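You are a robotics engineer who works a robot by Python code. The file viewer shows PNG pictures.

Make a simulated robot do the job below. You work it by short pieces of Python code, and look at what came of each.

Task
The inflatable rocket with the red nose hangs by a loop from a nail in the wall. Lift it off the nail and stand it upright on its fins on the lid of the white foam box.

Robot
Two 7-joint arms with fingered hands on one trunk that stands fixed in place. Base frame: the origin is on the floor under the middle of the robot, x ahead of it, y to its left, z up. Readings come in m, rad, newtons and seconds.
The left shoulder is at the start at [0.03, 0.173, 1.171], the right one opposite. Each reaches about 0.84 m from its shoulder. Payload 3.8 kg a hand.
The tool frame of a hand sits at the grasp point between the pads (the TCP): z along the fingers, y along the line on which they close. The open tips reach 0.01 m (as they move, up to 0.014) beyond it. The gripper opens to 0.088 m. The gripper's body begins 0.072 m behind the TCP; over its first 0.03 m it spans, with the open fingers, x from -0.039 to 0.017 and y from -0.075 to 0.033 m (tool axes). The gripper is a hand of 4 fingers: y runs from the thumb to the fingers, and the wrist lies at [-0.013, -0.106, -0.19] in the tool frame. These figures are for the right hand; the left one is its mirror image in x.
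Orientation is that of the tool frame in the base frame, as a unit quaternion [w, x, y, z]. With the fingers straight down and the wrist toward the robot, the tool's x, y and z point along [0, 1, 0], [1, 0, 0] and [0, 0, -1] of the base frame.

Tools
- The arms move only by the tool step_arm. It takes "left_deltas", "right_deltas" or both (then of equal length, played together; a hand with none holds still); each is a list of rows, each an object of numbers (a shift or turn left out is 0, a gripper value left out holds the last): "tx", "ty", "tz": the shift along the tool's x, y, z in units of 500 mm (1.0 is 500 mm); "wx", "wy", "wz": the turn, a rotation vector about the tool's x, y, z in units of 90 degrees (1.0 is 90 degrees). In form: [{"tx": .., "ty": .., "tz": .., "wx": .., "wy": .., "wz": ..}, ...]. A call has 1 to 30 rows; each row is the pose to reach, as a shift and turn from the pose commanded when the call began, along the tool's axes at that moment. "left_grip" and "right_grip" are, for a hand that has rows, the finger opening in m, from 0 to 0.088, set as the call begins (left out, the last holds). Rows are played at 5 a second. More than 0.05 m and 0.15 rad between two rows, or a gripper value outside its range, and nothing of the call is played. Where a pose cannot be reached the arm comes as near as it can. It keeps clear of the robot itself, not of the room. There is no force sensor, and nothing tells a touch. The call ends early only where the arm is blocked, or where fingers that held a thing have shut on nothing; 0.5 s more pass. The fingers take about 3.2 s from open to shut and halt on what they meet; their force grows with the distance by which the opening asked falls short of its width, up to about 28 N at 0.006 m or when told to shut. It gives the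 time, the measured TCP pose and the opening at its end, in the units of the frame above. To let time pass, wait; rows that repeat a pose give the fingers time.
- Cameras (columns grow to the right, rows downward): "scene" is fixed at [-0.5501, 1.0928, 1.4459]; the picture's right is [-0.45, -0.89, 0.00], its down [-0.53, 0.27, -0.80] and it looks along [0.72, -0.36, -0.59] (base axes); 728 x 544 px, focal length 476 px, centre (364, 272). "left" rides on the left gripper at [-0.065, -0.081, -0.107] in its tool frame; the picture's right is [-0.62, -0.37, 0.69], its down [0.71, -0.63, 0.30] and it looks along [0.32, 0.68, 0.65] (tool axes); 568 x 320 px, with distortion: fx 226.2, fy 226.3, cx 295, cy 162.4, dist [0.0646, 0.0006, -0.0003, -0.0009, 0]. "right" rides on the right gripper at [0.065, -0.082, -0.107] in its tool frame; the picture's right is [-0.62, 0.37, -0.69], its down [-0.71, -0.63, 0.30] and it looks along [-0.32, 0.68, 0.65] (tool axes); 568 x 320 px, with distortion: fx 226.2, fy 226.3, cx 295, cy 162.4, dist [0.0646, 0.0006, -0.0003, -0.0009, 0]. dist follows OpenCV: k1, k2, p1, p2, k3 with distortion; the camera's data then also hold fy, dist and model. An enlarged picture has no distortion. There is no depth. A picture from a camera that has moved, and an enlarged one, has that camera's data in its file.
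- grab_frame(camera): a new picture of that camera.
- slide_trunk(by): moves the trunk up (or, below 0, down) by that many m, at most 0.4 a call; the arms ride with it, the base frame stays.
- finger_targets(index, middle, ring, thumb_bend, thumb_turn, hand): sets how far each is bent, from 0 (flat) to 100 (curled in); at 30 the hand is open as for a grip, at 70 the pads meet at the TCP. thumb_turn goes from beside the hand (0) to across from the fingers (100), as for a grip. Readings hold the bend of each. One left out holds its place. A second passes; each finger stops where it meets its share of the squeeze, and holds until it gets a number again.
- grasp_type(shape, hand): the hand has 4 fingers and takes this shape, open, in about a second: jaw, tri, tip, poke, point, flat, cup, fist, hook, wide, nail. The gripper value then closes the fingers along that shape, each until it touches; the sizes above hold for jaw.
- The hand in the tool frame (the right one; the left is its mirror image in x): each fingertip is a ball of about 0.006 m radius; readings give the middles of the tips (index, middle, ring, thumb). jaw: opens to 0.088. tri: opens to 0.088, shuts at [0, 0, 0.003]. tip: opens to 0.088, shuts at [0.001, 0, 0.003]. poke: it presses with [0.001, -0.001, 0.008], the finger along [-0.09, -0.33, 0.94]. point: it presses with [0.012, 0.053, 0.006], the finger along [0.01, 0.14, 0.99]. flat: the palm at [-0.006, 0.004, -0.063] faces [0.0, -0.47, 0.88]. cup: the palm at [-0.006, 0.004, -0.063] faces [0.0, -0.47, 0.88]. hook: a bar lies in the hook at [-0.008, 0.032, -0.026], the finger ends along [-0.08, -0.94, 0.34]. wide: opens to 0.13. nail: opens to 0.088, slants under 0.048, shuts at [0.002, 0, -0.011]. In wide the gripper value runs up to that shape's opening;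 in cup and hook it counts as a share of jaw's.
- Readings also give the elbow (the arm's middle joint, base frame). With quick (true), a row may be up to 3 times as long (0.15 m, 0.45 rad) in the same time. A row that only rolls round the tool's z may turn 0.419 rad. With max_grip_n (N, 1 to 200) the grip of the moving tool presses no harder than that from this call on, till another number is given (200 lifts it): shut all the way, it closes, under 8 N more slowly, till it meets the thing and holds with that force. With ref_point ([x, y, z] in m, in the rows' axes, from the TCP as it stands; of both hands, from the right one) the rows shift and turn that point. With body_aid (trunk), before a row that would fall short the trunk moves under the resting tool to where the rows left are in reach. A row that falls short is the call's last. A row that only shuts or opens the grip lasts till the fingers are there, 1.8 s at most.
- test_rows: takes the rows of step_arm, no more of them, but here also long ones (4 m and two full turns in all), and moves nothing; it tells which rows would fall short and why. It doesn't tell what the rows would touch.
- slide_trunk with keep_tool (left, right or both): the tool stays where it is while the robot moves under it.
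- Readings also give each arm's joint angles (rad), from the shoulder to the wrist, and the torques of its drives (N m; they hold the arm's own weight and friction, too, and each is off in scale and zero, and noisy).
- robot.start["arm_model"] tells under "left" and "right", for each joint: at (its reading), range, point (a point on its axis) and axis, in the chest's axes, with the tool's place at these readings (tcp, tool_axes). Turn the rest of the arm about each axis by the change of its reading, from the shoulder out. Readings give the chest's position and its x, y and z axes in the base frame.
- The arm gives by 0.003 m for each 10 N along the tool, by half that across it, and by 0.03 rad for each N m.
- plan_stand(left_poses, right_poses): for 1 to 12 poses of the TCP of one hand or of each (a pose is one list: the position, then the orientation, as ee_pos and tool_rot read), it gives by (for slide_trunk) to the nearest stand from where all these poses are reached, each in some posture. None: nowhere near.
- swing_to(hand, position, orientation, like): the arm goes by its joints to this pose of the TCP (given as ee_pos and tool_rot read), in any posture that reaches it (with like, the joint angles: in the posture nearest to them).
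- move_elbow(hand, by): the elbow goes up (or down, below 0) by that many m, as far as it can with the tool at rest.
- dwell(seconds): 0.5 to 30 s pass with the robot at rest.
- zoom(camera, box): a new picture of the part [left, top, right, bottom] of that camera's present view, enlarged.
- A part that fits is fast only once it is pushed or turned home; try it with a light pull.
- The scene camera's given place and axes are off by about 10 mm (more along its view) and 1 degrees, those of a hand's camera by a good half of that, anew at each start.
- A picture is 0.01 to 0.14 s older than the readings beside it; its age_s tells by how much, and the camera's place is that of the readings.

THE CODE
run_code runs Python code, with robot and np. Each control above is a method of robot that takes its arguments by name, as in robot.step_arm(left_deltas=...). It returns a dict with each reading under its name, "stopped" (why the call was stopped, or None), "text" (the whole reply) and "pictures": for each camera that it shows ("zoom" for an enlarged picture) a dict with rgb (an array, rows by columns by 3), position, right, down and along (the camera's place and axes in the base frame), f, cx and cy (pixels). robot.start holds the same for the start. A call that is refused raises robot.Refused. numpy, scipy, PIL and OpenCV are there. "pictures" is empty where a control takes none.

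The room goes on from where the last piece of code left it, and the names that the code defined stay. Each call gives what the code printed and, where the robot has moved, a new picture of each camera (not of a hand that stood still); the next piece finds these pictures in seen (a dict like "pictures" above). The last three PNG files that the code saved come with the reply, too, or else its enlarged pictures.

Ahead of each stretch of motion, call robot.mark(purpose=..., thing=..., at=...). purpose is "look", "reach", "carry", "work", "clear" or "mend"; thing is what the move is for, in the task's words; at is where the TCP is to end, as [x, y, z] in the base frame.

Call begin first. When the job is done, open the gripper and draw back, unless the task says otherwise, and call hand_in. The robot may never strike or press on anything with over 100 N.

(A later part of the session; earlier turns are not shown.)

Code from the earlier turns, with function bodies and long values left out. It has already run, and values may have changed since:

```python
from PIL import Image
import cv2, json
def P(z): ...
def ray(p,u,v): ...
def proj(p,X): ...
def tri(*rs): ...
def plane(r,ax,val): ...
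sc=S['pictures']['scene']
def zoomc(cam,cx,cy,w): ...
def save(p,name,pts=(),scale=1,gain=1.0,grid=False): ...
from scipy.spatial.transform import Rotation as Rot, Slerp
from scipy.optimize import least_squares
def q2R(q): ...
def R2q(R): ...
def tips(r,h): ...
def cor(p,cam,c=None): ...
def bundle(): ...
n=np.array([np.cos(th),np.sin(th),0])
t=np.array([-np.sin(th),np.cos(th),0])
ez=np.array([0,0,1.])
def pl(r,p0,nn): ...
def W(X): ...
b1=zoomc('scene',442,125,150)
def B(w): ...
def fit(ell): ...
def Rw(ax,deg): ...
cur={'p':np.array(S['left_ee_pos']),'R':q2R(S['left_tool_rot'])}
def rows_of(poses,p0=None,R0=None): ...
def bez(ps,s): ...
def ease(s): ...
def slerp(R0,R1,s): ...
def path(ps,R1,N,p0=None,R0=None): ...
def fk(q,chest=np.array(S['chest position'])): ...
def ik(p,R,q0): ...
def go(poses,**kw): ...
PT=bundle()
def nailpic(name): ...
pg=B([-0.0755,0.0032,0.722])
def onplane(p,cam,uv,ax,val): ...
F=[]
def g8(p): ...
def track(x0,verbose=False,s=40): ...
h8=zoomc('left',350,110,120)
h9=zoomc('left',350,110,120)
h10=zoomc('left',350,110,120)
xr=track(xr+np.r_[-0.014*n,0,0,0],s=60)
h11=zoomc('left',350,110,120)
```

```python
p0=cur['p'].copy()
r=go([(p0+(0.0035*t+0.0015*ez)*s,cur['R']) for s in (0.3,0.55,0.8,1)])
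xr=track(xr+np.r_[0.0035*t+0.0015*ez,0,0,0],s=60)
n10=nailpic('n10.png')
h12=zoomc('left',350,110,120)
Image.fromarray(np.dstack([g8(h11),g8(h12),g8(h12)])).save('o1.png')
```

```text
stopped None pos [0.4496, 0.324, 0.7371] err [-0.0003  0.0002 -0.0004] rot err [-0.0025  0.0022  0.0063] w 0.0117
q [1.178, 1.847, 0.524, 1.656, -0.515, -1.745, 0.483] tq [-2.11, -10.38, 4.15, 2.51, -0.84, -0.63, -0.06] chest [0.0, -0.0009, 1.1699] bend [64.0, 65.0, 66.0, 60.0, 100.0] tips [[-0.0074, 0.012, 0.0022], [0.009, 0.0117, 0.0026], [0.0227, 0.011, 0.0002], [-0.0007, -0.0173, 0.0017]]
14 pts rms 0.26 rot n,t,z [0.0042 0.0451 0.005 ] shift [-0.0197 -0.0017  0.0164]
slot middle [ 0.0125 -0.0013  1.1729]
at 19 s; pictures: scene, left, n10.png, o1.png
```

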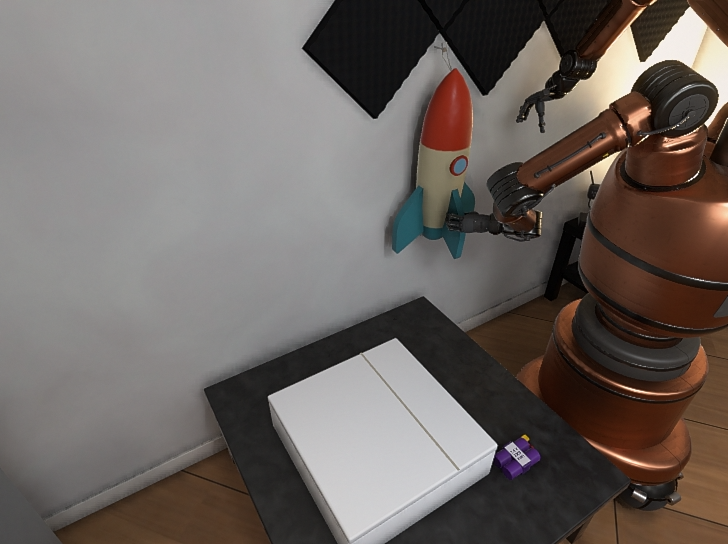

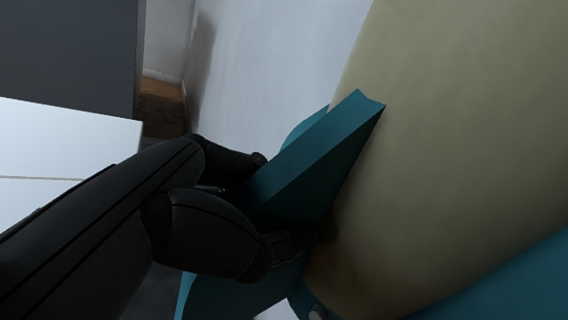

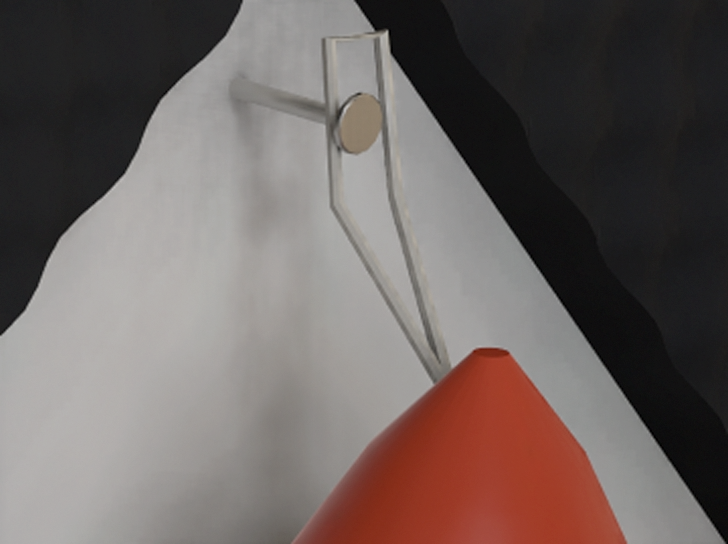

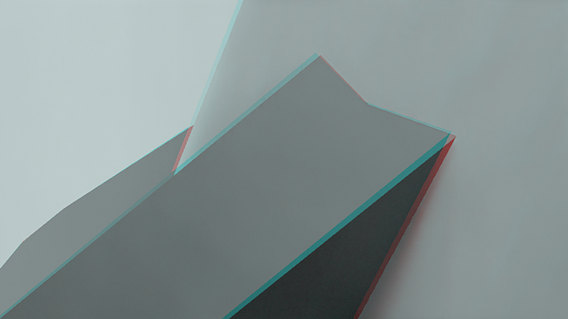

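```python
p0=cur['p'].copy();R0=cur['R'].copy();c=B([0.012,0.006,1.173])
def mv(s):
    Ry=Rot.from_rotvec(0.08*s*ez).as_matrix()
    return (Ry@(p0-c)+c+(0.005*t+0.003*ez)*s,Ry@R0)
def moved(x,pa,Ra,pb,Rb):
    D=Rb@Ra.T
    return np.r_[D@(pg+x[:3]-pa)+pb-pg,Rot.from_matrix(D@Rot.from_rotvec(x[3:]).as_matrix()).as_rotvec()]
r=go([mv(i/7) for i in range(1,8)])
xr=track(moved(xr,p0,R0,cur['p'],cur['R']),s=60)
n11=nailpic('n11.png')
h13=zoomc('left',350,110,120)
Image.fromarray(np.dstack([g8(h12),g8(h13),g8(h13)])).save('o1.png')
```

```text
stopped None pos [0.4529, 0.3187, 0.74] err [ 0.002  -0.0018 -0.0005] rot err [ 0.0009 -0.0064 -0.0013] w 0.0117
q [1.159, 1.888, 0.567, 1.635, -0.485, -1.806, 0.459] tq [-2.05, -10.14, 4.4, 2.68, -0.82, -0.58, -0.01] chest [0.0, -0.0009, 1.1699] bend [65.0, 65.0, 66.0, 60.0, 100.0] tips [[-0.0039, 0.0126, 0.0024], [0.009, 0.0117, 0.0026], [0.0227, 0.011, 0.0002], [-0.0002, -0.0159, 0.0022]]
13 pts rms 1.12 rot n,t,z [0.0058 0.0413 0.0719] shift [-0.0192 -0.0056  0.0188]
slot middle [0.0113 0.0006 1.1758]
at 21 s; pictures: scene, left, n11.png, o1.png
```

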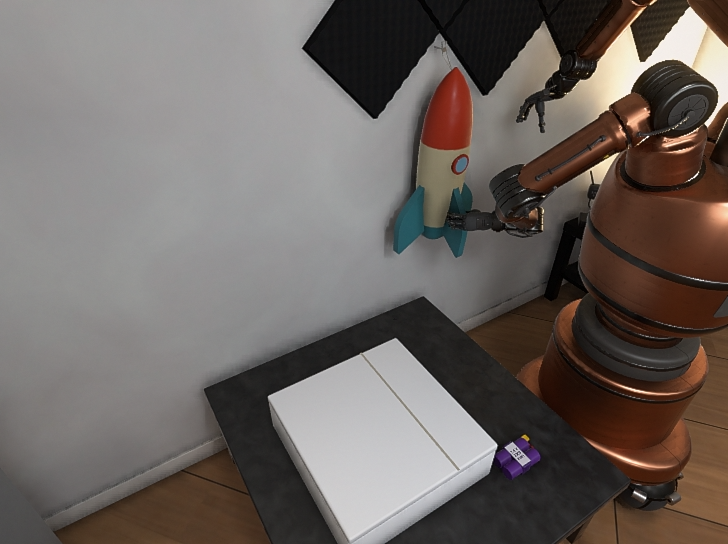

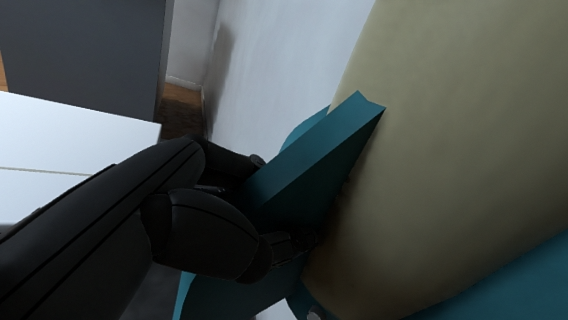

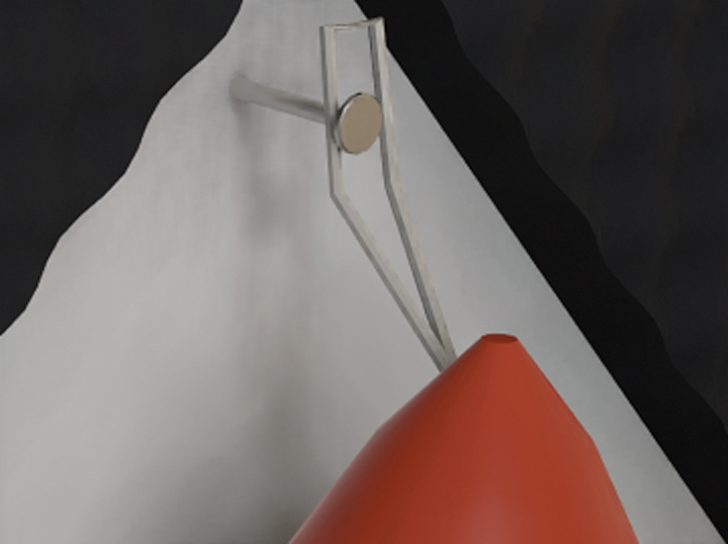

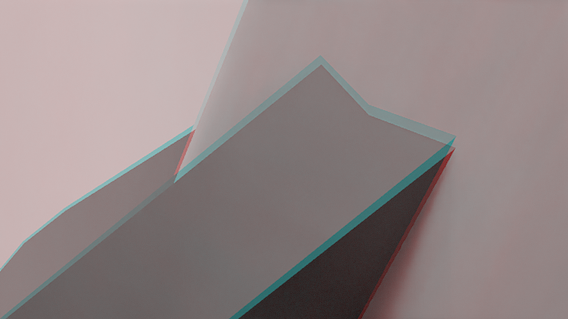

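```python
p0=cur['p'].copy();R0=cur['R'].copy()
r=go([(p0+(0.0045*t-0.001*ez)*s,cur['R']) for s in (0.25,0.5,0.75,1)])
xr=track(moved(xr,p0,R0,cur['p'],cur['R']),verbose=True,s=60)
n12=nailpic('n12.png')
h14=zoomc('left',350,110,120)
Image.fromarray(np.dstack([g8(h13),g8(h14),g8(h14)])).save('o1.png')
```

```text
stopped None pos [0.451, 0.324, 0.7385] err [ 0.0006 -0.0009 -0.001 ] rot err [-0.0007 -0.0022  0.0005] w 0.0117
q [1.166, 1.881, 0.565, 1.635, -0.483, -1.798, 0.464] tq [-1.86, -9.87, 3.79, 2.31, -0.83, -0.59, 0.03] chest [0.0, -0.0009, 1.1699] bend [65.0, 65.0, 66.0, 60.0, 100.0] tips [[-0.0041, 0.0116, 0.0023], [0.009, 0.0117, 0.0026], [0.0227, 0.011, 0.0002], [-0.0002, -0.0159, 0.0022]]
(452, 158) 0.97 [-0.3267  0.3347]
(483, 150) 0.98 [-0.2425 -0.0489]
(166, 472) 0.96 [ 0.3779 -0.1697]
(458, 506) 0.97 [0.5563 0.0314]
(490, 495) 0.96 [ 0.1226 -0.2807]
(307, 144) 0.98 [-0.5612 -0.2112]
(520, 109) 0.92 [-3.6272 -4.7967]
(571, 185) 0.97 [0.107  0.9992]
(467, 423) 0.99 [-0.0192 -0.5031]
(317, 268) 0.97 [ 0.0705 -0.0798]
(376, 260) 0.93 [0.3372 0.3893]
(np.int64(283), np.int64(44)) 0.96 [-0.2364  0.1936]
(np.int64(410), np.int64(143)) 0.97 [-0.1811  0.038 ]
13 pts rms 1.19 rot n,t,z [0.0089 0.0361 0.0757] shift [-0.0196 -0.0013  0.0177]
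slot middle [0.0087 0.0038 1.1752]
at 22 s; pictures: scene, left, n12.png, o1.png
```

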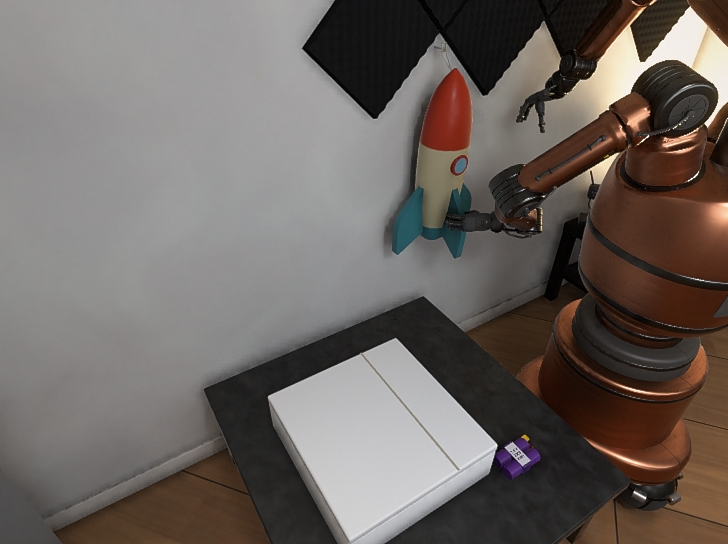

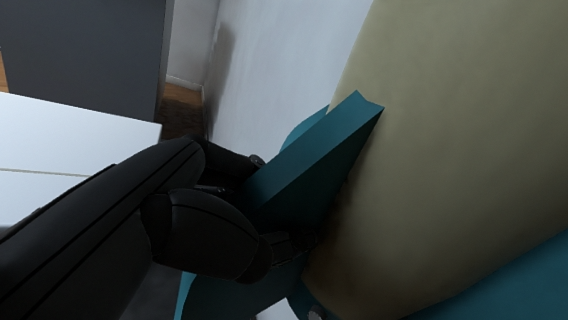

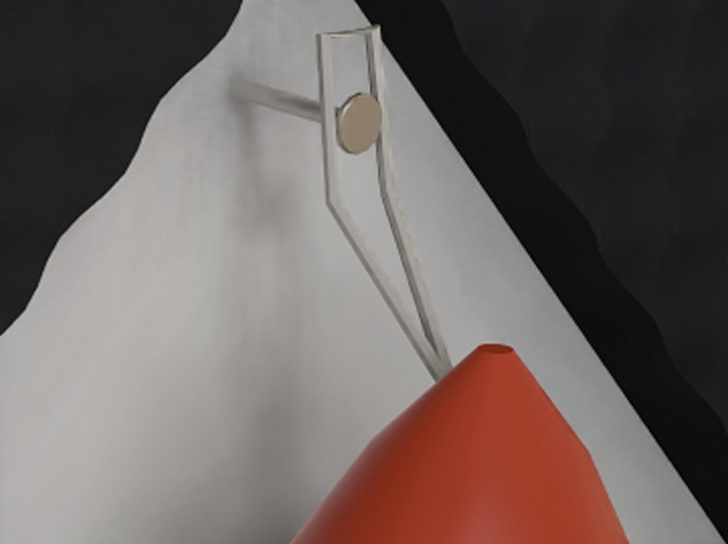

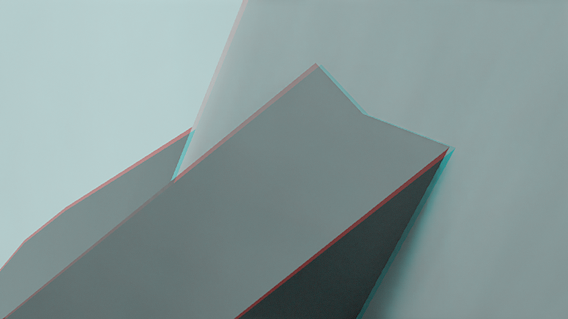

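```python
F=[f for f in F if f[3]!=(520,109)]
p0=cur['p'].copy();R0=cur['R'].copy()
r=go([(p0+(-0.004*t-0.004*n)*s,cur['R']) for s in (0.2,0.4,0.6,0.8,1)])
xr=track(moved(xr,p0,R0,cur['p'],cur['R']),s=70)
n13=nailpic('n13.png')
h15=zoomc('left',350,110,120)
Image.fromarray(np.dstack([g8(h14),g8(h15),g8(h15)])).save('o1.png')
Image.fromarray(cv2.resize(np.hstack([p['rgb'][10:230,290:440] for p in (n10,n11,n12,n13)]),None,fx=2.4,fy=2.4,interpolation=cv2.INTER_CUBIC)).save('o2.png')
```

```text
stopped None pos [0.4485, 0.3206, 0.7396] err [0.0016 0.0001 0.0001] rot err [-0.0007 -0.0022  0.0005] w 0.0117
q [1.166, 1.887, 0.56, 1.644, -0.487, -1.812, 0.463] tq [-2.02, -9.52, 4.03, 2.07, -0.81, -0.55, 0.01] chest [0.0, -0.0009, 1.1699] bend [65.0, 65.0, 66.0, 60.0, 100.0] tips [[-0.0041, 0.0116, 0.0023], [0.009, 0.0117, 0.0026], [0.0227, 0.011, 0.0002], [-0.0002, -0.0159, 0.0022]]
12 pts rms 0.54 rot n,t,z [-0.0007  0.0423  0.0751] shift [-0.0231 -0.0048  0.0179]
slot middle [0.0077 0.0046 1.1748]
at 24 s; pictures: scene, left, n13.png, o1.png, o2.png
```

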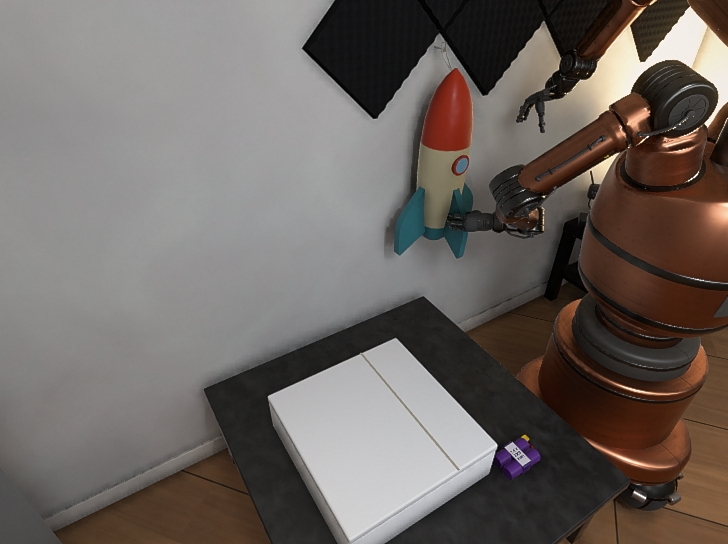

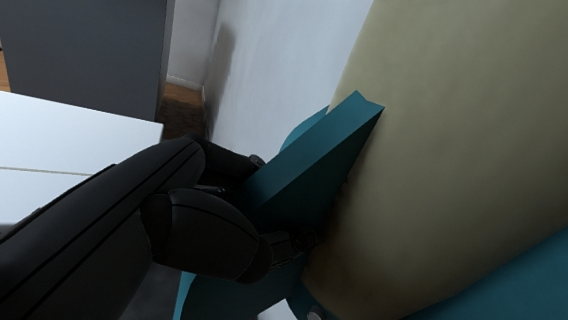

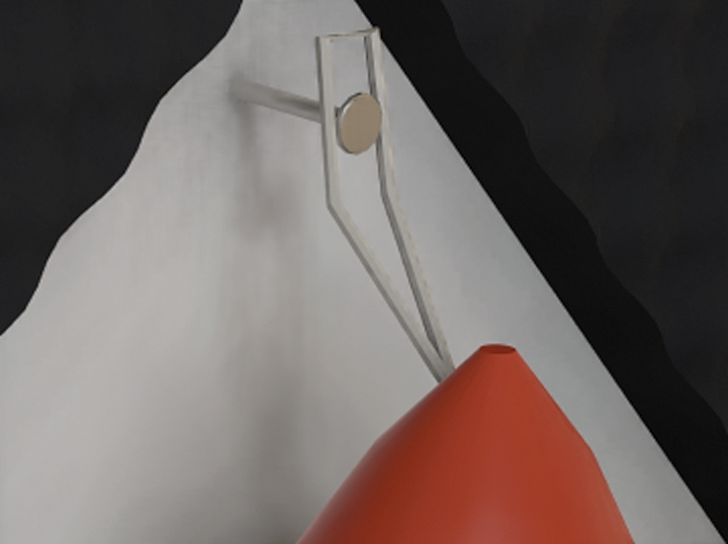

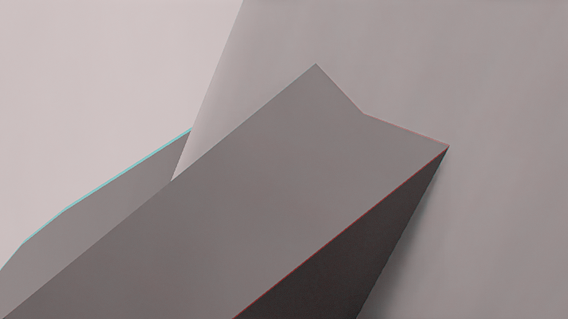

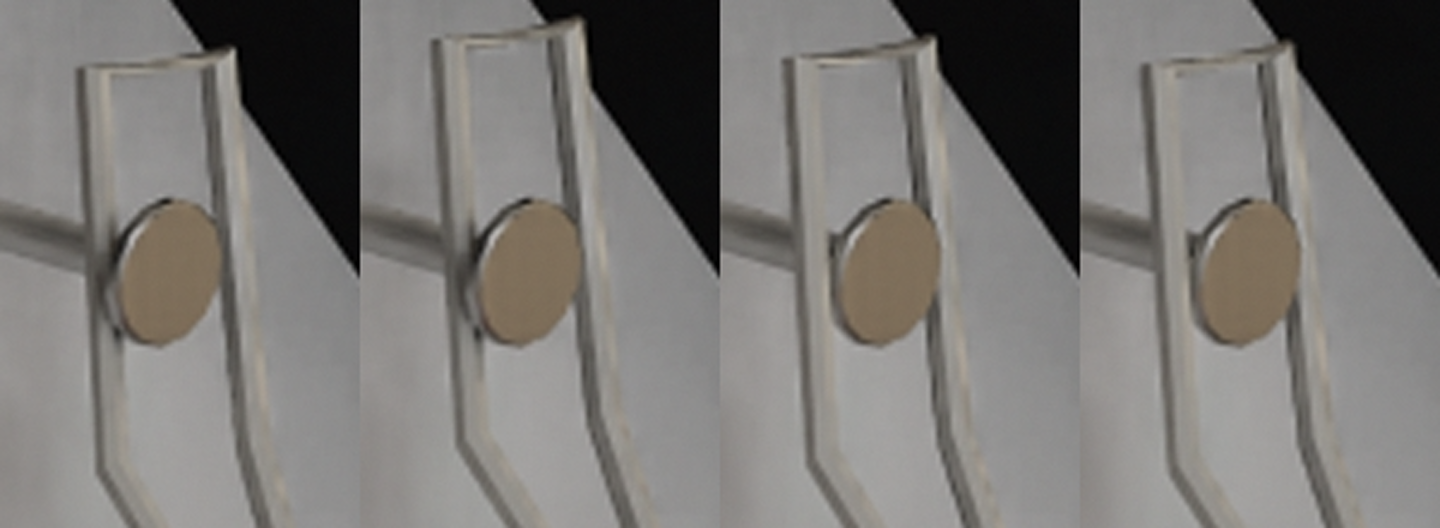

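```python
p0=cur['p'].copy();R0=cur['R'].copy()
r=go([(p0+(-0.007*t+0.003*n)*s,cur['R']) for s in (0.2,0.4,0.6,0.8,1)])
xr=track(moved(xr,p0,R0,cur['p'],cur['R']),s=70)
n14=nailpic('n14.png')
h16=zoomc('left',350,110,120)
Image.fromarray(np.dstack([g8(h15),g8(h16),g8(h16)])).save('o1.png')
Image.fromarray(cv2.resize(np.hstack([p['rgb'][10:230,290:440] for p in (n11,n12,n13,n14)]),None,fx=2.4,fy=2.4,interpolation=cv2.INTER_CUBIC)).save('o2.png')
```

```text
stopped None pos [0.4518, 0.313, 0.74] err [ 0.0012 -0.0009  0.0005] rot err [-0.0007 -0.0022  0.0005] w 0.0117
q [1.152, 1.897, 0.569, 1.639, -0.482, -1.819, 0.456] tq [-2.53, -9.08, 4.17, 2.21, -0.84, -0.72, -0.09] chest [0.0, -0.0009, 1.1699] bend [64.0, 65.0, 66.0, 60.0, 100.0] tips [[-0.0041, 0.0116, 0.0023], [0.009, 0.0117, 0.0026], [0.0227, 0.011, 0.0002], [-0.0002, -0.0159, 0.0022]]
12 pts rms 0.54 rot n,t,z [-0.0105  0.0426  0.0782] shift [-0.0203 -0.0115  0.0189]
slot middle [0.0104 0.0025 1.1757]
at 25 s; pictures: scene, left, n14.png, o1.png, o2.png
```

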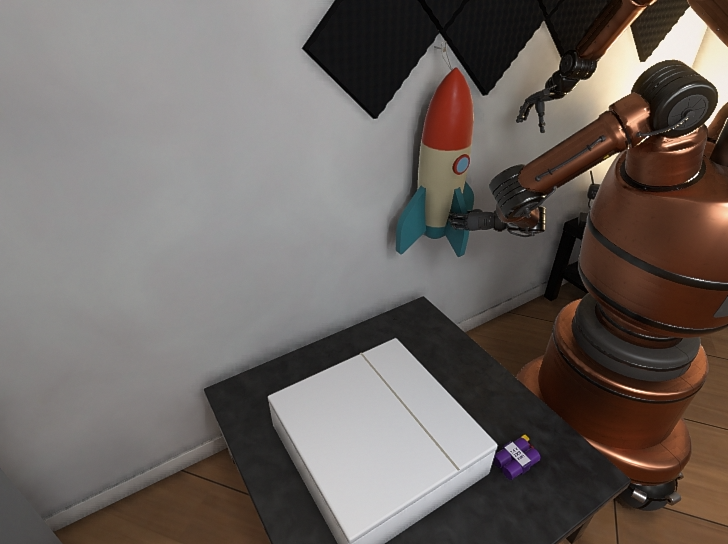

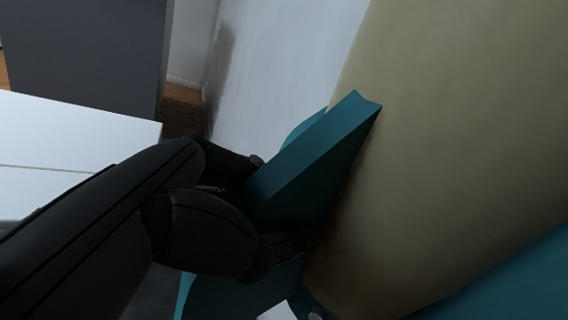

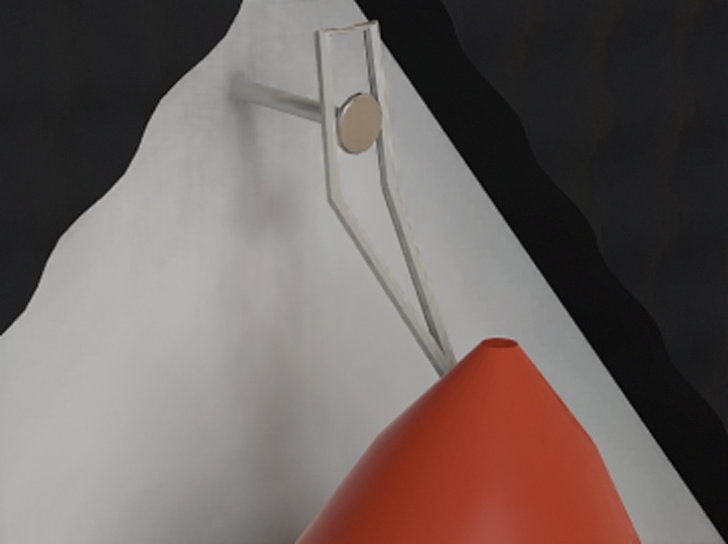

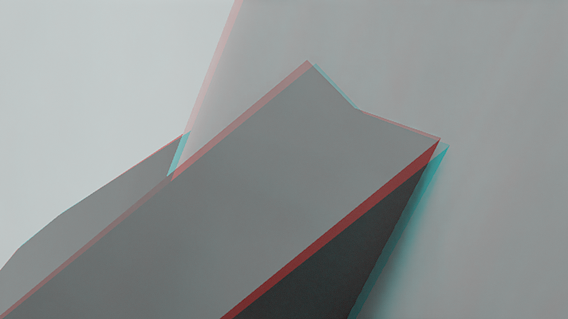

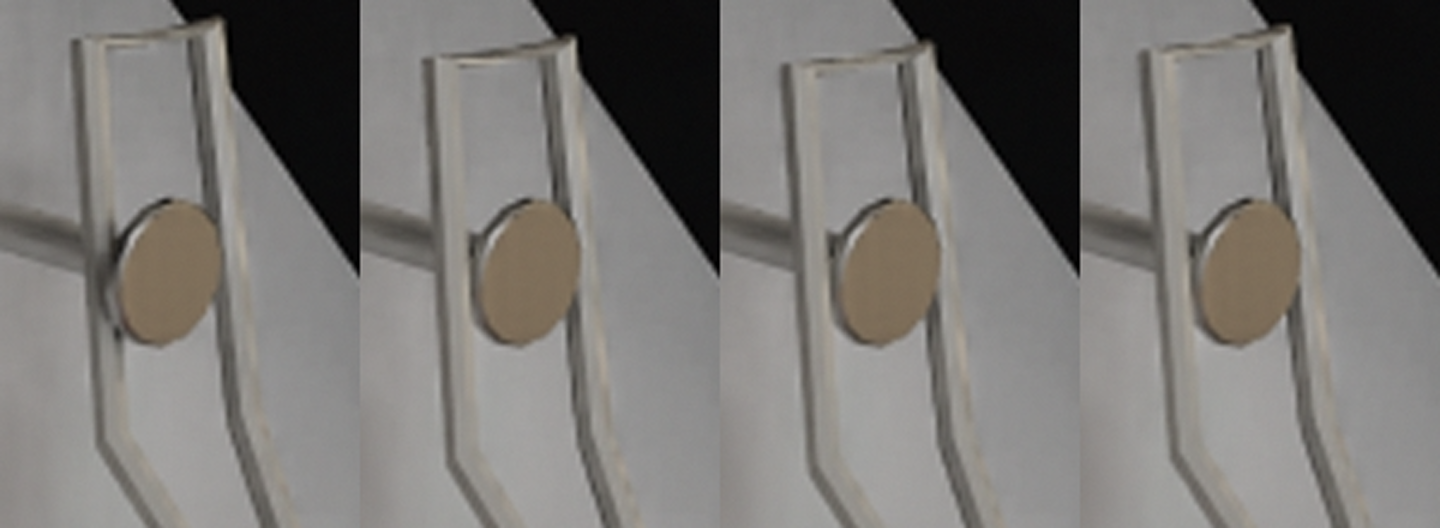

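```python
p0=cur['p'].copy();R0=cur['R'].copy()
r=go([(p0+(0.002*t+0.012*ez-0.003*n)*ease(i/7),cur['R']) for i in range(1,8)])
xr=track(moved(xr,p0,R0,cur['p'],cur['R']),s=70)
n15=nailpic('n15.png')
h17=zoomc('left',350,110,120)
Image.fromarray(np.dstack([g8(h16),g8(h17),g8(h17)])).save('o1.png')
Image.fromarray(cv2.resize(np.hstack([p['rgb'][0:230,290:490] for p in (n14,n15)]),None,fx=2.4,fy=2.4,interpolation=cv2.INTER_CUBIC)).save('o2.png')
```

```text
stopped None pos [0.4484, 0.3151, 0.7528] err [ 0.001  -0.0005  0.0013] rot err [-0.0007 -0.0022  0.0005] w 0.0117
q [1.162, 1.871, 0.569, 1.691, -0.48, -1.84, 0.44] tq [-2.19, -9.98, 4.29, 2.71, -0.79, -0.64, -0.04] chest [0.0, -0.0009, 1.1699] bend [65.0, 65.0, 66.0, 60.0, 100.0] tips [[-0.0041, 0.0116, 0.0023], [0.009, 0.0117, 0.0026], [0.0227, 0.011, 0.0002], [-0.0002, -0.0159, 0.0022]]
7 pts rms 0.27 rot n,t,z [0.0036 0.0258 0.0773] shift [-0.0251 -0.0077  0.0311]
slot middle [-0.0014 -0.0003  1.1897]
at 27 s; pictures: scene, left, n15.png, o1.png, o2.png
```

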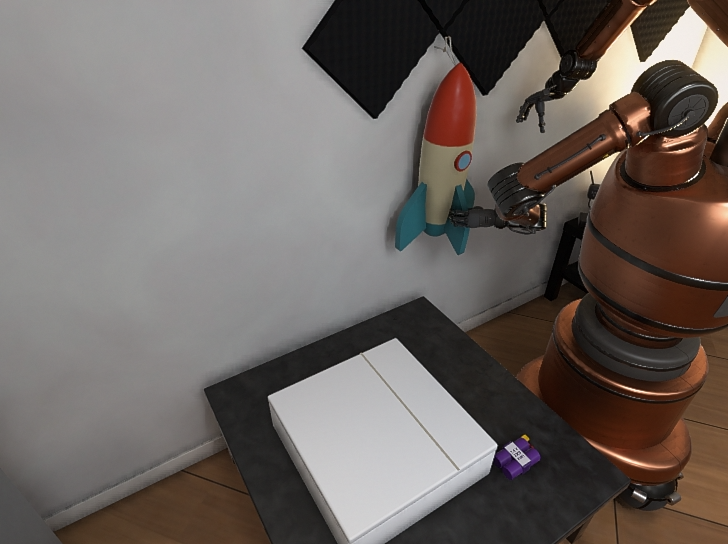

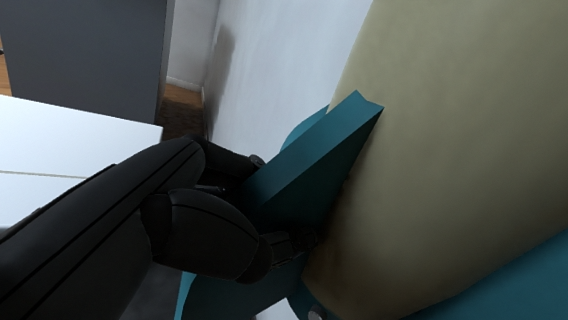

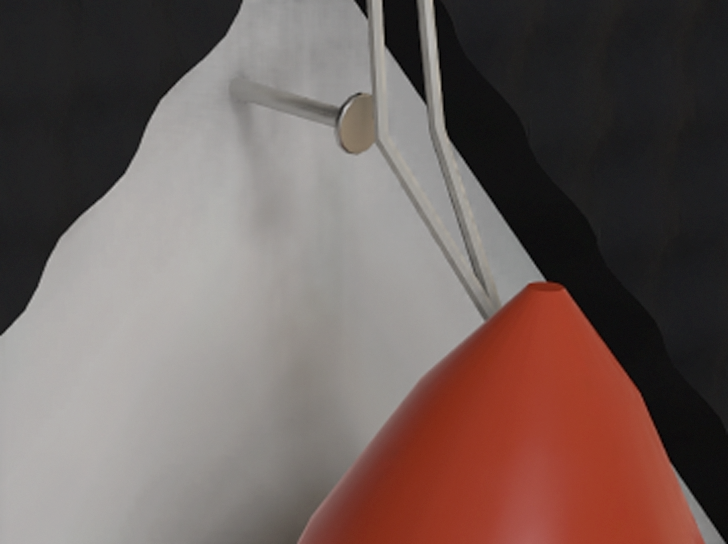

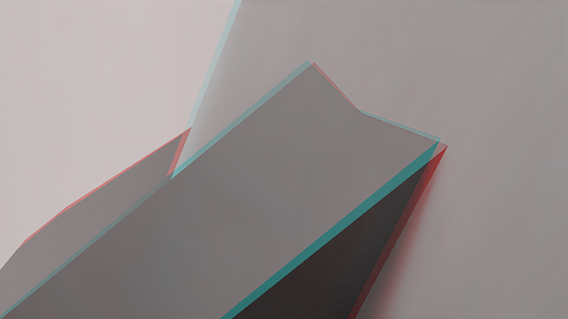

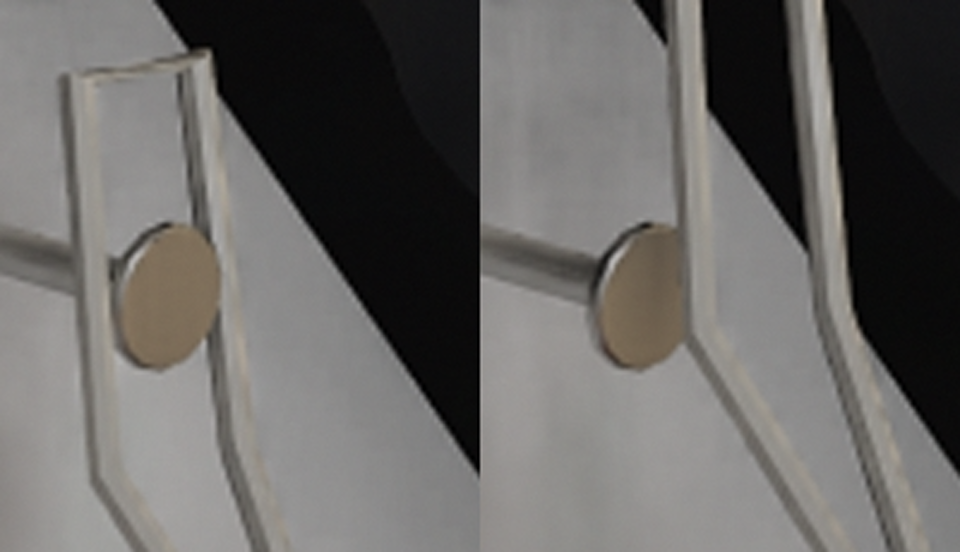

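```python
r15=r
Rr=Rot.from_rotvec(xr[3:]).as_matrix()
# rocket (hanging coords) -> commanded tool frame
G_R=cur['R'].T@Rr; G_p=cur['R'].T@(pg+xr[:3]-cur['p'])
def rk(X,p,R): return R@(G_R@(X-pg)+G_p)+p
ax0=ez-0.066*n-0.004*t;ax0/=np.linalg.norm(ax0)
Rup=Rot.from_rotvec(np.cross(ax0,ez)).as_matrix()
psi=70
Rrock=Rw(ez,psi)@Rot.from_rotvec(-0.02*t).as_matrix()@Rup
Rp=Rrock@G_R.T
base=B([0.005,0.002,0.599])
pp=np.array([0.10,0.745,0.446])-rk(base,np.zeros(3),Rp);print('place',pp)
above=pp+[0,0,0.125]
p0=cur['p'].copy();R0=cur['R'].copy()
N=30
C=[]
for i in range(1,N+1):
    s=ease(i/N)
    C.append((bez([p0,p0-0.085*n+0.02*t,np.array([0.33,0.62,0.75]),above],s),slerp(R0,Rp,s**1.6)))
keys={'loop':B([0.0155,0.002,1.177]),'rfin':B([0.02,-0.16,0.62]),'lfin':B([0.02,0.16,0.62]),'ax':B([-0.013,0.002,0.86]),'ffoot':B([-0.112,0.002,0.593])}
q=np.array(r['left_joint angles'])
for i,(p,R) in enumerate(C):
    q,e=ik(p,R,q)
    if i%3==2: print(i,q.round(2),{k:W(rk(X,p,R)).round(3).tolist() for k,X in keys.items()},'elbow-axis',np.linalg.norm((fk(q)[2][3]-rk(keys['ax'],p,R))[:2]).round(2))
print({k:rk(X,pp,Rp) for k,X in keys.items()})
print(robot.test_rows(left_deltas=rows_of(C))['text'])
print('panel corner',[W(onplane(sc,'scene',(377,118),0,v)) for v in (0.05,0.02,0.0)],W(onplane(b1,'scene',(31,243.5),0,0.052)))
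print(robot.plan_stand(left_poses=[pp.tolist()+R2q(Rp)]))
```

```text
place [0.0829 0.6754 0.5709]
2 [ 1.18  1.87  0.56  1.71 -0.48 -1.85  0.44] {'loop': [-0.005, 0.003, 1.206], 'rfin': [-0.002, -0.157, 0.648], 'lfin': [-0.028, 0.162, 0.649], 'ax': [-0.042, 0.001, 0.889], 'ffoot': [-0.147, -0.006, 0.625]} elbow-axis 0.34
5 [ 1.22  1.85  0.53  1.74 -0.5  -1.88  0.46] {'loop': [-0.022, 0.018, 1.205], 'rfin': [-0.015, -0.142, 0.648], 'lfin': [-0.049, 0.176, 0.649], 'ax': [-0.059, 0.015, 0.889], 'ffoot': [-0.164, 0.005, 0.625]} elbow-axis 0.34
8 [ 1.29  1.83  0.52  1.77 -0.49 -1.9   0.48] {'loop': [-0.045, 0.057, 1.205], 'rfin': [-0.027, -0.102, 0.647], 'lfin': [-0.083, 0.213, 0.648], 'ax': [-0.082, 0.052, 0.889], 'ffoot': [-0.186, 0.034, 0.624]} elbow-axis 0.33
11 [ 1.39  1.78  0.53  1.78 -0.47 -1.89  0.53] {'loop': [-0.073, 0.125, 1.203], 'rfin': [-0.037, -0.033, 0.645], 'lfin': [-0.13, 0.274, 0.646], 'ax': [-0.109, 0.115, 0.886], 'ffoot': [-0.211, 0.084, 0.622]} elbow-axis 0.32
14 [ 1.5   1.74  0.56  1.74 -0.41 -1.85  0.59] {'loop': [-0.11, 0.215, 1.198], 'rfin': [-0.05, 0.063, 0.641], 'lfin': [-0.191, 0.351, 0.641], 'ax': [-0.145, 0.198, 0.882], 'ffoot': [-0.241, 0.15, 0.618]} elbow-axis 0.32
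17 [ 1.61  1.72  0.62  1.64 -0.33 -1.79  0.64] {'loop': [-0.162, 0.31, 1.189], 'rfin': [-0.075, 0.171, 0.633], 'lfin': [-0.268, 0.426, 0.632], 'ax': [-0.193, 0.286, 0.873], 'ffoot': [-0.279, 0.22, 0.61]} elbow-axis 0.32
20 [ 1.69  1.72  0.68  1.52 -0.24 -1.73  0.68] {'loop': [-0.229, 0.394, 1.177], 'rfin': [-0.117, 0.273, 0.621], 'lfin': [-0.357, 0.483, 0.62], 'ax': [-0.255, 0.362, 0.861], 'ffoot': [-0.326, 0.279, 0.598]} elbow-axis 0.33
23 [ 1.75  1.75  0.73  1.39 -0.17 -1.68  0.71] {'loop': [-0.302, 0.452, 1.164], 'rfin': [-0.17, 0.352, 0.608], 'lfin': [-0.446, 0.515, 0.606], 'ax': [-0.322, 0.415, 0.848], 'ffoot': [-0.377, 0.32, 0.585]} elbow-axis 0.33
26 [ 1.8   1.78  0.76  1.3  -0.12 -1.65  0.74] {'loop': [-0.362, 0.484, 1.152], 'rfin': [-0.219, 0.401, 0.596], 'lfin': [-0.514, 0.526, 0.595], 'ax': [-0.378, 0.444, 0.837], 'ffoot': [-0.42, 0.341, 0.575]} elbow-axis 0.33
29 [ 1.82  1.79  0.77  1.26 -0.1  -1.64  0.74] {'loop': [-0.387, 0.493, 1.148], 'rfin': [-0.24, 0.417, 0.592], 'lfin': [-0.54, 0.527, 0.591], 'ax': [-0.4, 0.453, 0.833], 'ffoot': [-0.437, 0.348, 0.57]} elbow-axis 0.33
{'loop': array([0.1066, 0.7815, 1.0229]), 'rfin': array([0.261 , 0.7216, 0.4669]), 'lfin': array([-0.0496,  0.7984,  0.4657]), 'ax': array([0.0975, 0.7394, 0.7075]), 'ffoot': array([0.0719, 0.6313, 0.4454])}
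every row is in reach
left fingertips at the last pose, as now bent (base frame): [[0.073, 0.681, 0.699], [0.071, 0.678, 0.687], [0.07, 0.671, 0.674], [0.099, 0.673, 0.694]]
panel corner [array([0.05  , 0.1786, 1.0181]), array([0.02  , 0.1984, 1.0303]), array([-0.    ,  0.2117,  1.0384])] [0.052  0.1886 1.0163]
{'stopped': None, 'text': 'by: -0.1', 'by': -0.1, 'pictures': {}}
at 27 s; pictures: scene
```

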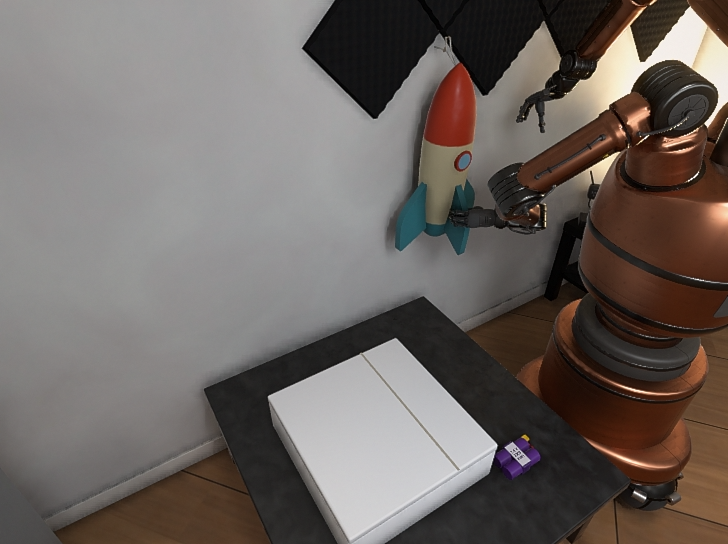

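```python
robot.mark(purpose='carry',thing='inflatable rocket',at=pp.tolist())
r=go(C)
h18=zoomc('left',350,110,120)
Image.fromarray(np.dstack([g8(h17),g8(h18),g8(h18)])).save('o1.png')
```

```text
stopped None pos [0.0824, 0.6748, 0.6935] err [-0.0005 -0.0006 -0.0024] rot err [-0.0026 -0.0018  0.    ] w 0.0119
q [1.822, 1.792, 0.78, 1.265, -0.11, -1.639, 0.74] tq [0.58, -13.08, 3.26, -0.12, -0.67, -0.8, 0.03] chest [-0.0003, -0.0008, 1.1706] bend [65.0, 65.0, 65.0, 60.0, 100.0] tips [[-0.0064, 0.011, 0.0026], [0.009, 0.0117, 0.0026], [0.0226, 0.0113, -0.0002], [0.0004, -0.0172, 0.0023]]
at 33 s; pictures: scene, left, o1.png
```

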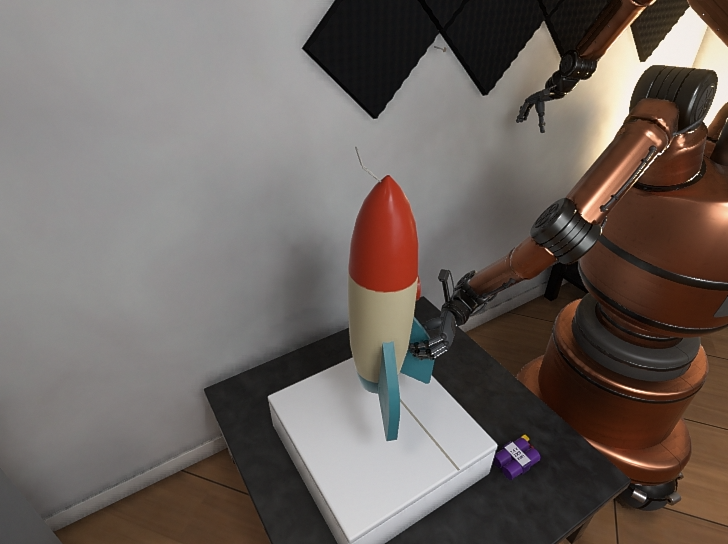

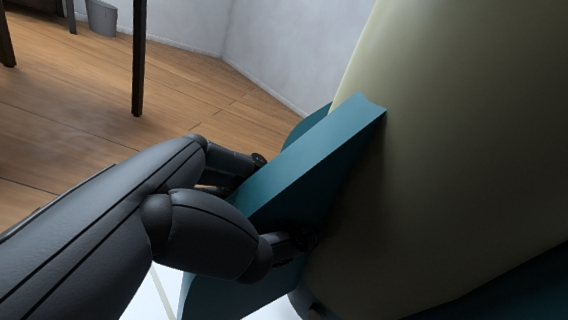

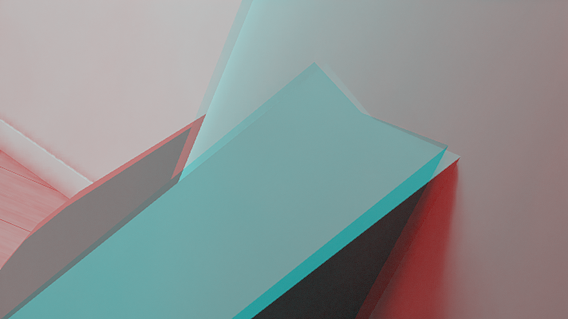

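```python
M={'tip':F[[f[3] for f in F].index((467,423))][4],'kneeL':F[[f[3] for f in F].index((317,268))][4],
   'lft':F[2][4],'ffootL':F[3][4],'ffootR':F[4][4],'ffL':F[0][4],'lfinTopB':F[5][4],'lfinTopF':F[6][4],'hL':F[-3][4],'hR':F[-2][4],'rft':PT['rft']}
g1=zoomc('scene',395,385,170);g2=zoomc('scene',380,185,121)
def show(p,cam,name,fn,**k):
    pts={a:proj(cor(p,cam),fn(X)) for a,X in M.items()}
    print(name,{a:b.round(0).tolist() for a,b in pts.items() if 0<b[0]<p['rgb'].shape[1] and 0<b[1]<p['rgb'].shape[0]})
    save(p,name,[b for b in pts.values() if abs(b).max()<2000],**k)
fn=lambda X:rk(X,cur['p'],cur['R'])
show(g1,'scene','g1.png',fn,gain=1.3,scale=2);show(g2,'scene','g2.png',fn);show(h18,'left','g3.png',fn,gain=1.5)
```

```text
g1.png {'lft': [371.0, 504.0], 'ffootL': [506.0, 259.0], 'ffootR': [500.0, 225.0], 'lfinTopB': [309.0, 97.0], 'lfinTopF': [356.0, 92.0], 'rft': [244.0, 83.0]}
g2.png {'tip': [444.0, 230.0], 'kneeL': [292.0, 185.0]}
g3.png {'ffL': [290.0, 13.0], 'lfinTopB': [419.0, 62.0], 'lfinTopF': [334.0, 28.0], 'hL': [292.0, 28.0], 'hR': [418.0, 106.0]}
at 33 s; pictures: g1.png, g2.png, g3.png
```

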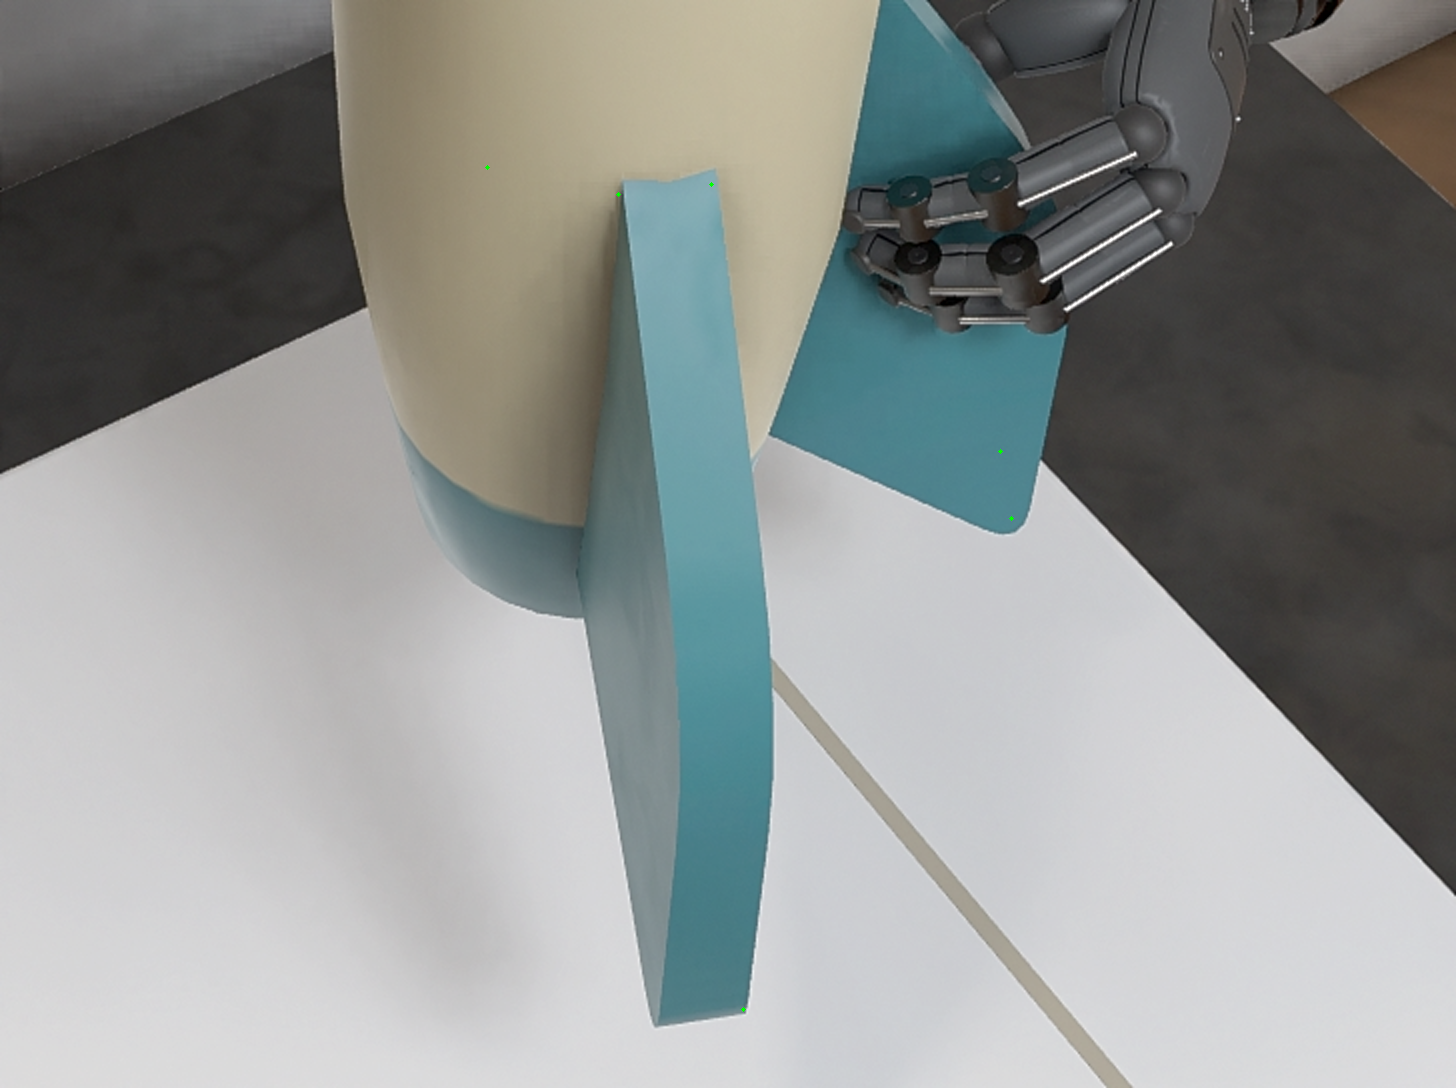

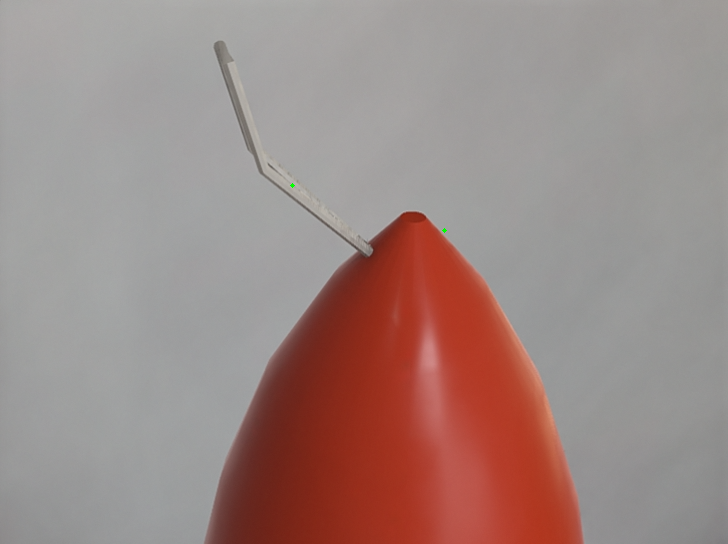

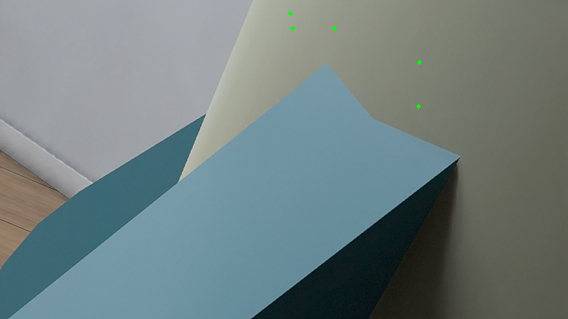

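```python
def fitpose(obs,R0,T0):
    def res(x):
        R=Rot.from_rotvec(x[3:]).as_matrix()@R0;r=[]
        for q,k,uv in obs:
            Y=R@(M[k]-pg)+T0+x[:3]
            r+=list((proj(q,Y)-uv)/q['f']*((Y-q['position'])@q['along'])*1000)
        return np.array(r)
    s=least_squares(res,np.zeros(6),loss='soft_l1',f_scale=1.0)
    R=Rot.from_rotvec(s.x[3:]).as_matrix()@R0;T=T0+s.x[:3]
    print({o[1]:e.round(1).tolist() for o,e in zip(obs,s.fun.reshape(-1,2))})
    a=R@ax0;print('tilt away(+)',a@n_,'tilt left(+)',a@t_)
    print({k:(R@(M[k]-pg)+T).round(4).tolist() for k in('lft','rft','ffootL','ffootR','tip')})
    return R,T
n_=Rw(ez,psi)@n;t_=Rw(ez,psi)@t
c1_,c2_,c3_=cor(g1,'scene'),cor(g2,'scene'),cor(h18,'left')
obs=[(c1_,'lft',(372.5,506)),(c1_,'ffootL',(504,266)),(c1_,'lfinTopB',(312,90)),(c1_,'lfinTopF',(357.5,85)),(c2_,'tip',(414,218)),(c2_,'kneeL',(264,169)),(c3_,'hL',(327,65)),(c3_,'hR',(460,158))]
Rk,Tk=fitpose(obs,cur['R']@G_R,cur['R']@G_p+cur['p'])
low=min((Rk@(M[k]-pg)+Tk)[2] for k in('lft','rft','ffootL'))
if low>0.446+0.112:
    r=robot.slide_trunk(by=-0.10);print(r['text'])
    cur['p']=cur['p']-0.10*ez
```

```text
{'lft': [0.9, 0.3], 'ffootL': [0.4, -1.0], 'lfinTopB': [-3.8, 0.6], 'lfinTopF': [-3.4, 0.4], 'tip': [0.4, -1.1], 'kneeL': [0.3, -0.1], 'hL': [-0.1, 0.1], 'hR': [-0.4, 0.2]}
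tilt away(+) -0.01544399560487205 tilt left(+) -0.03865145879149108
{'lft': [-0.0453, 0.776, 0.5758], 'rft': [0.2419, 0.7082, 0.5623], 'ffootL': [0.0595, 0.6359, 0.5688], 'ffootR': [0.0796, 0.6276, 0.5705], 'tip': [0.1116, 0.7308, 1.0931]}
clock: 34.9
left_ee_pos: [0.0835, 0.6756, 0.5954]
left_tool_rot: [0.457, -0.482, 0.639, 0.387]
left_gripper_width: 0.0121
left_shape: jaw
left_bend: [65.0, 65.0, 66.0, 60.0, 100.0]
left_fingertips: [[-0.0033, 0.0113, 0.0029], [0.009, 0.0117, 0.0026], [0.0229, 0.0105, -0.0007], [0.0001, -0.016, 0.0024]]
left_joint angles: [1.824, 1.791, 0.78, 1.269, -0.11, -1.641, 0.74]
left_joint torques: [0.51, -12.85, 3.13, -0.11, -0.7, -0.77, 0.05]
left_elbow: [-0.0227, 0.4286, 0.8777]
right_ee_pos: [0.5038, 0.0342, 0.8484]
right_tool_rot: [0.0, 0.708, 0.707, 0.0]
right_gripper_width: 0.0874
right_shape: jaw
right_bend: [30.0, 30.0, 30.0, 30.0, 97.0]
right_fingertips: [[0.0058, 0.0496, 0.0022], [-0.0087, 0.0497, 0.003], [-0.0229, 0.0499, -0.0004], [-0.0005, -0.0504, 0.0013]]
right_joint angles: [-0.955, 1.056, -0.661, 1.904, 0.84, -0.101, -0.274]
right_joint torques: [-3.59, -11.25, -1.92, -3.26, -0.1, -0.46, 0.03]
right_elbow: [0.2204, -0.0049, 1.2779]
trunk travel left (down, up): [-0.078, 0.512]
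chest position: [0.0001, 0.0002, 1.0705]
chest axes: [[1.0, 0.0, -0.0003], [0.0, 1.0, -0.0002], [0.0003, 0.0002, 1.0]]
at 35 s; pictures: scene, right, left
```

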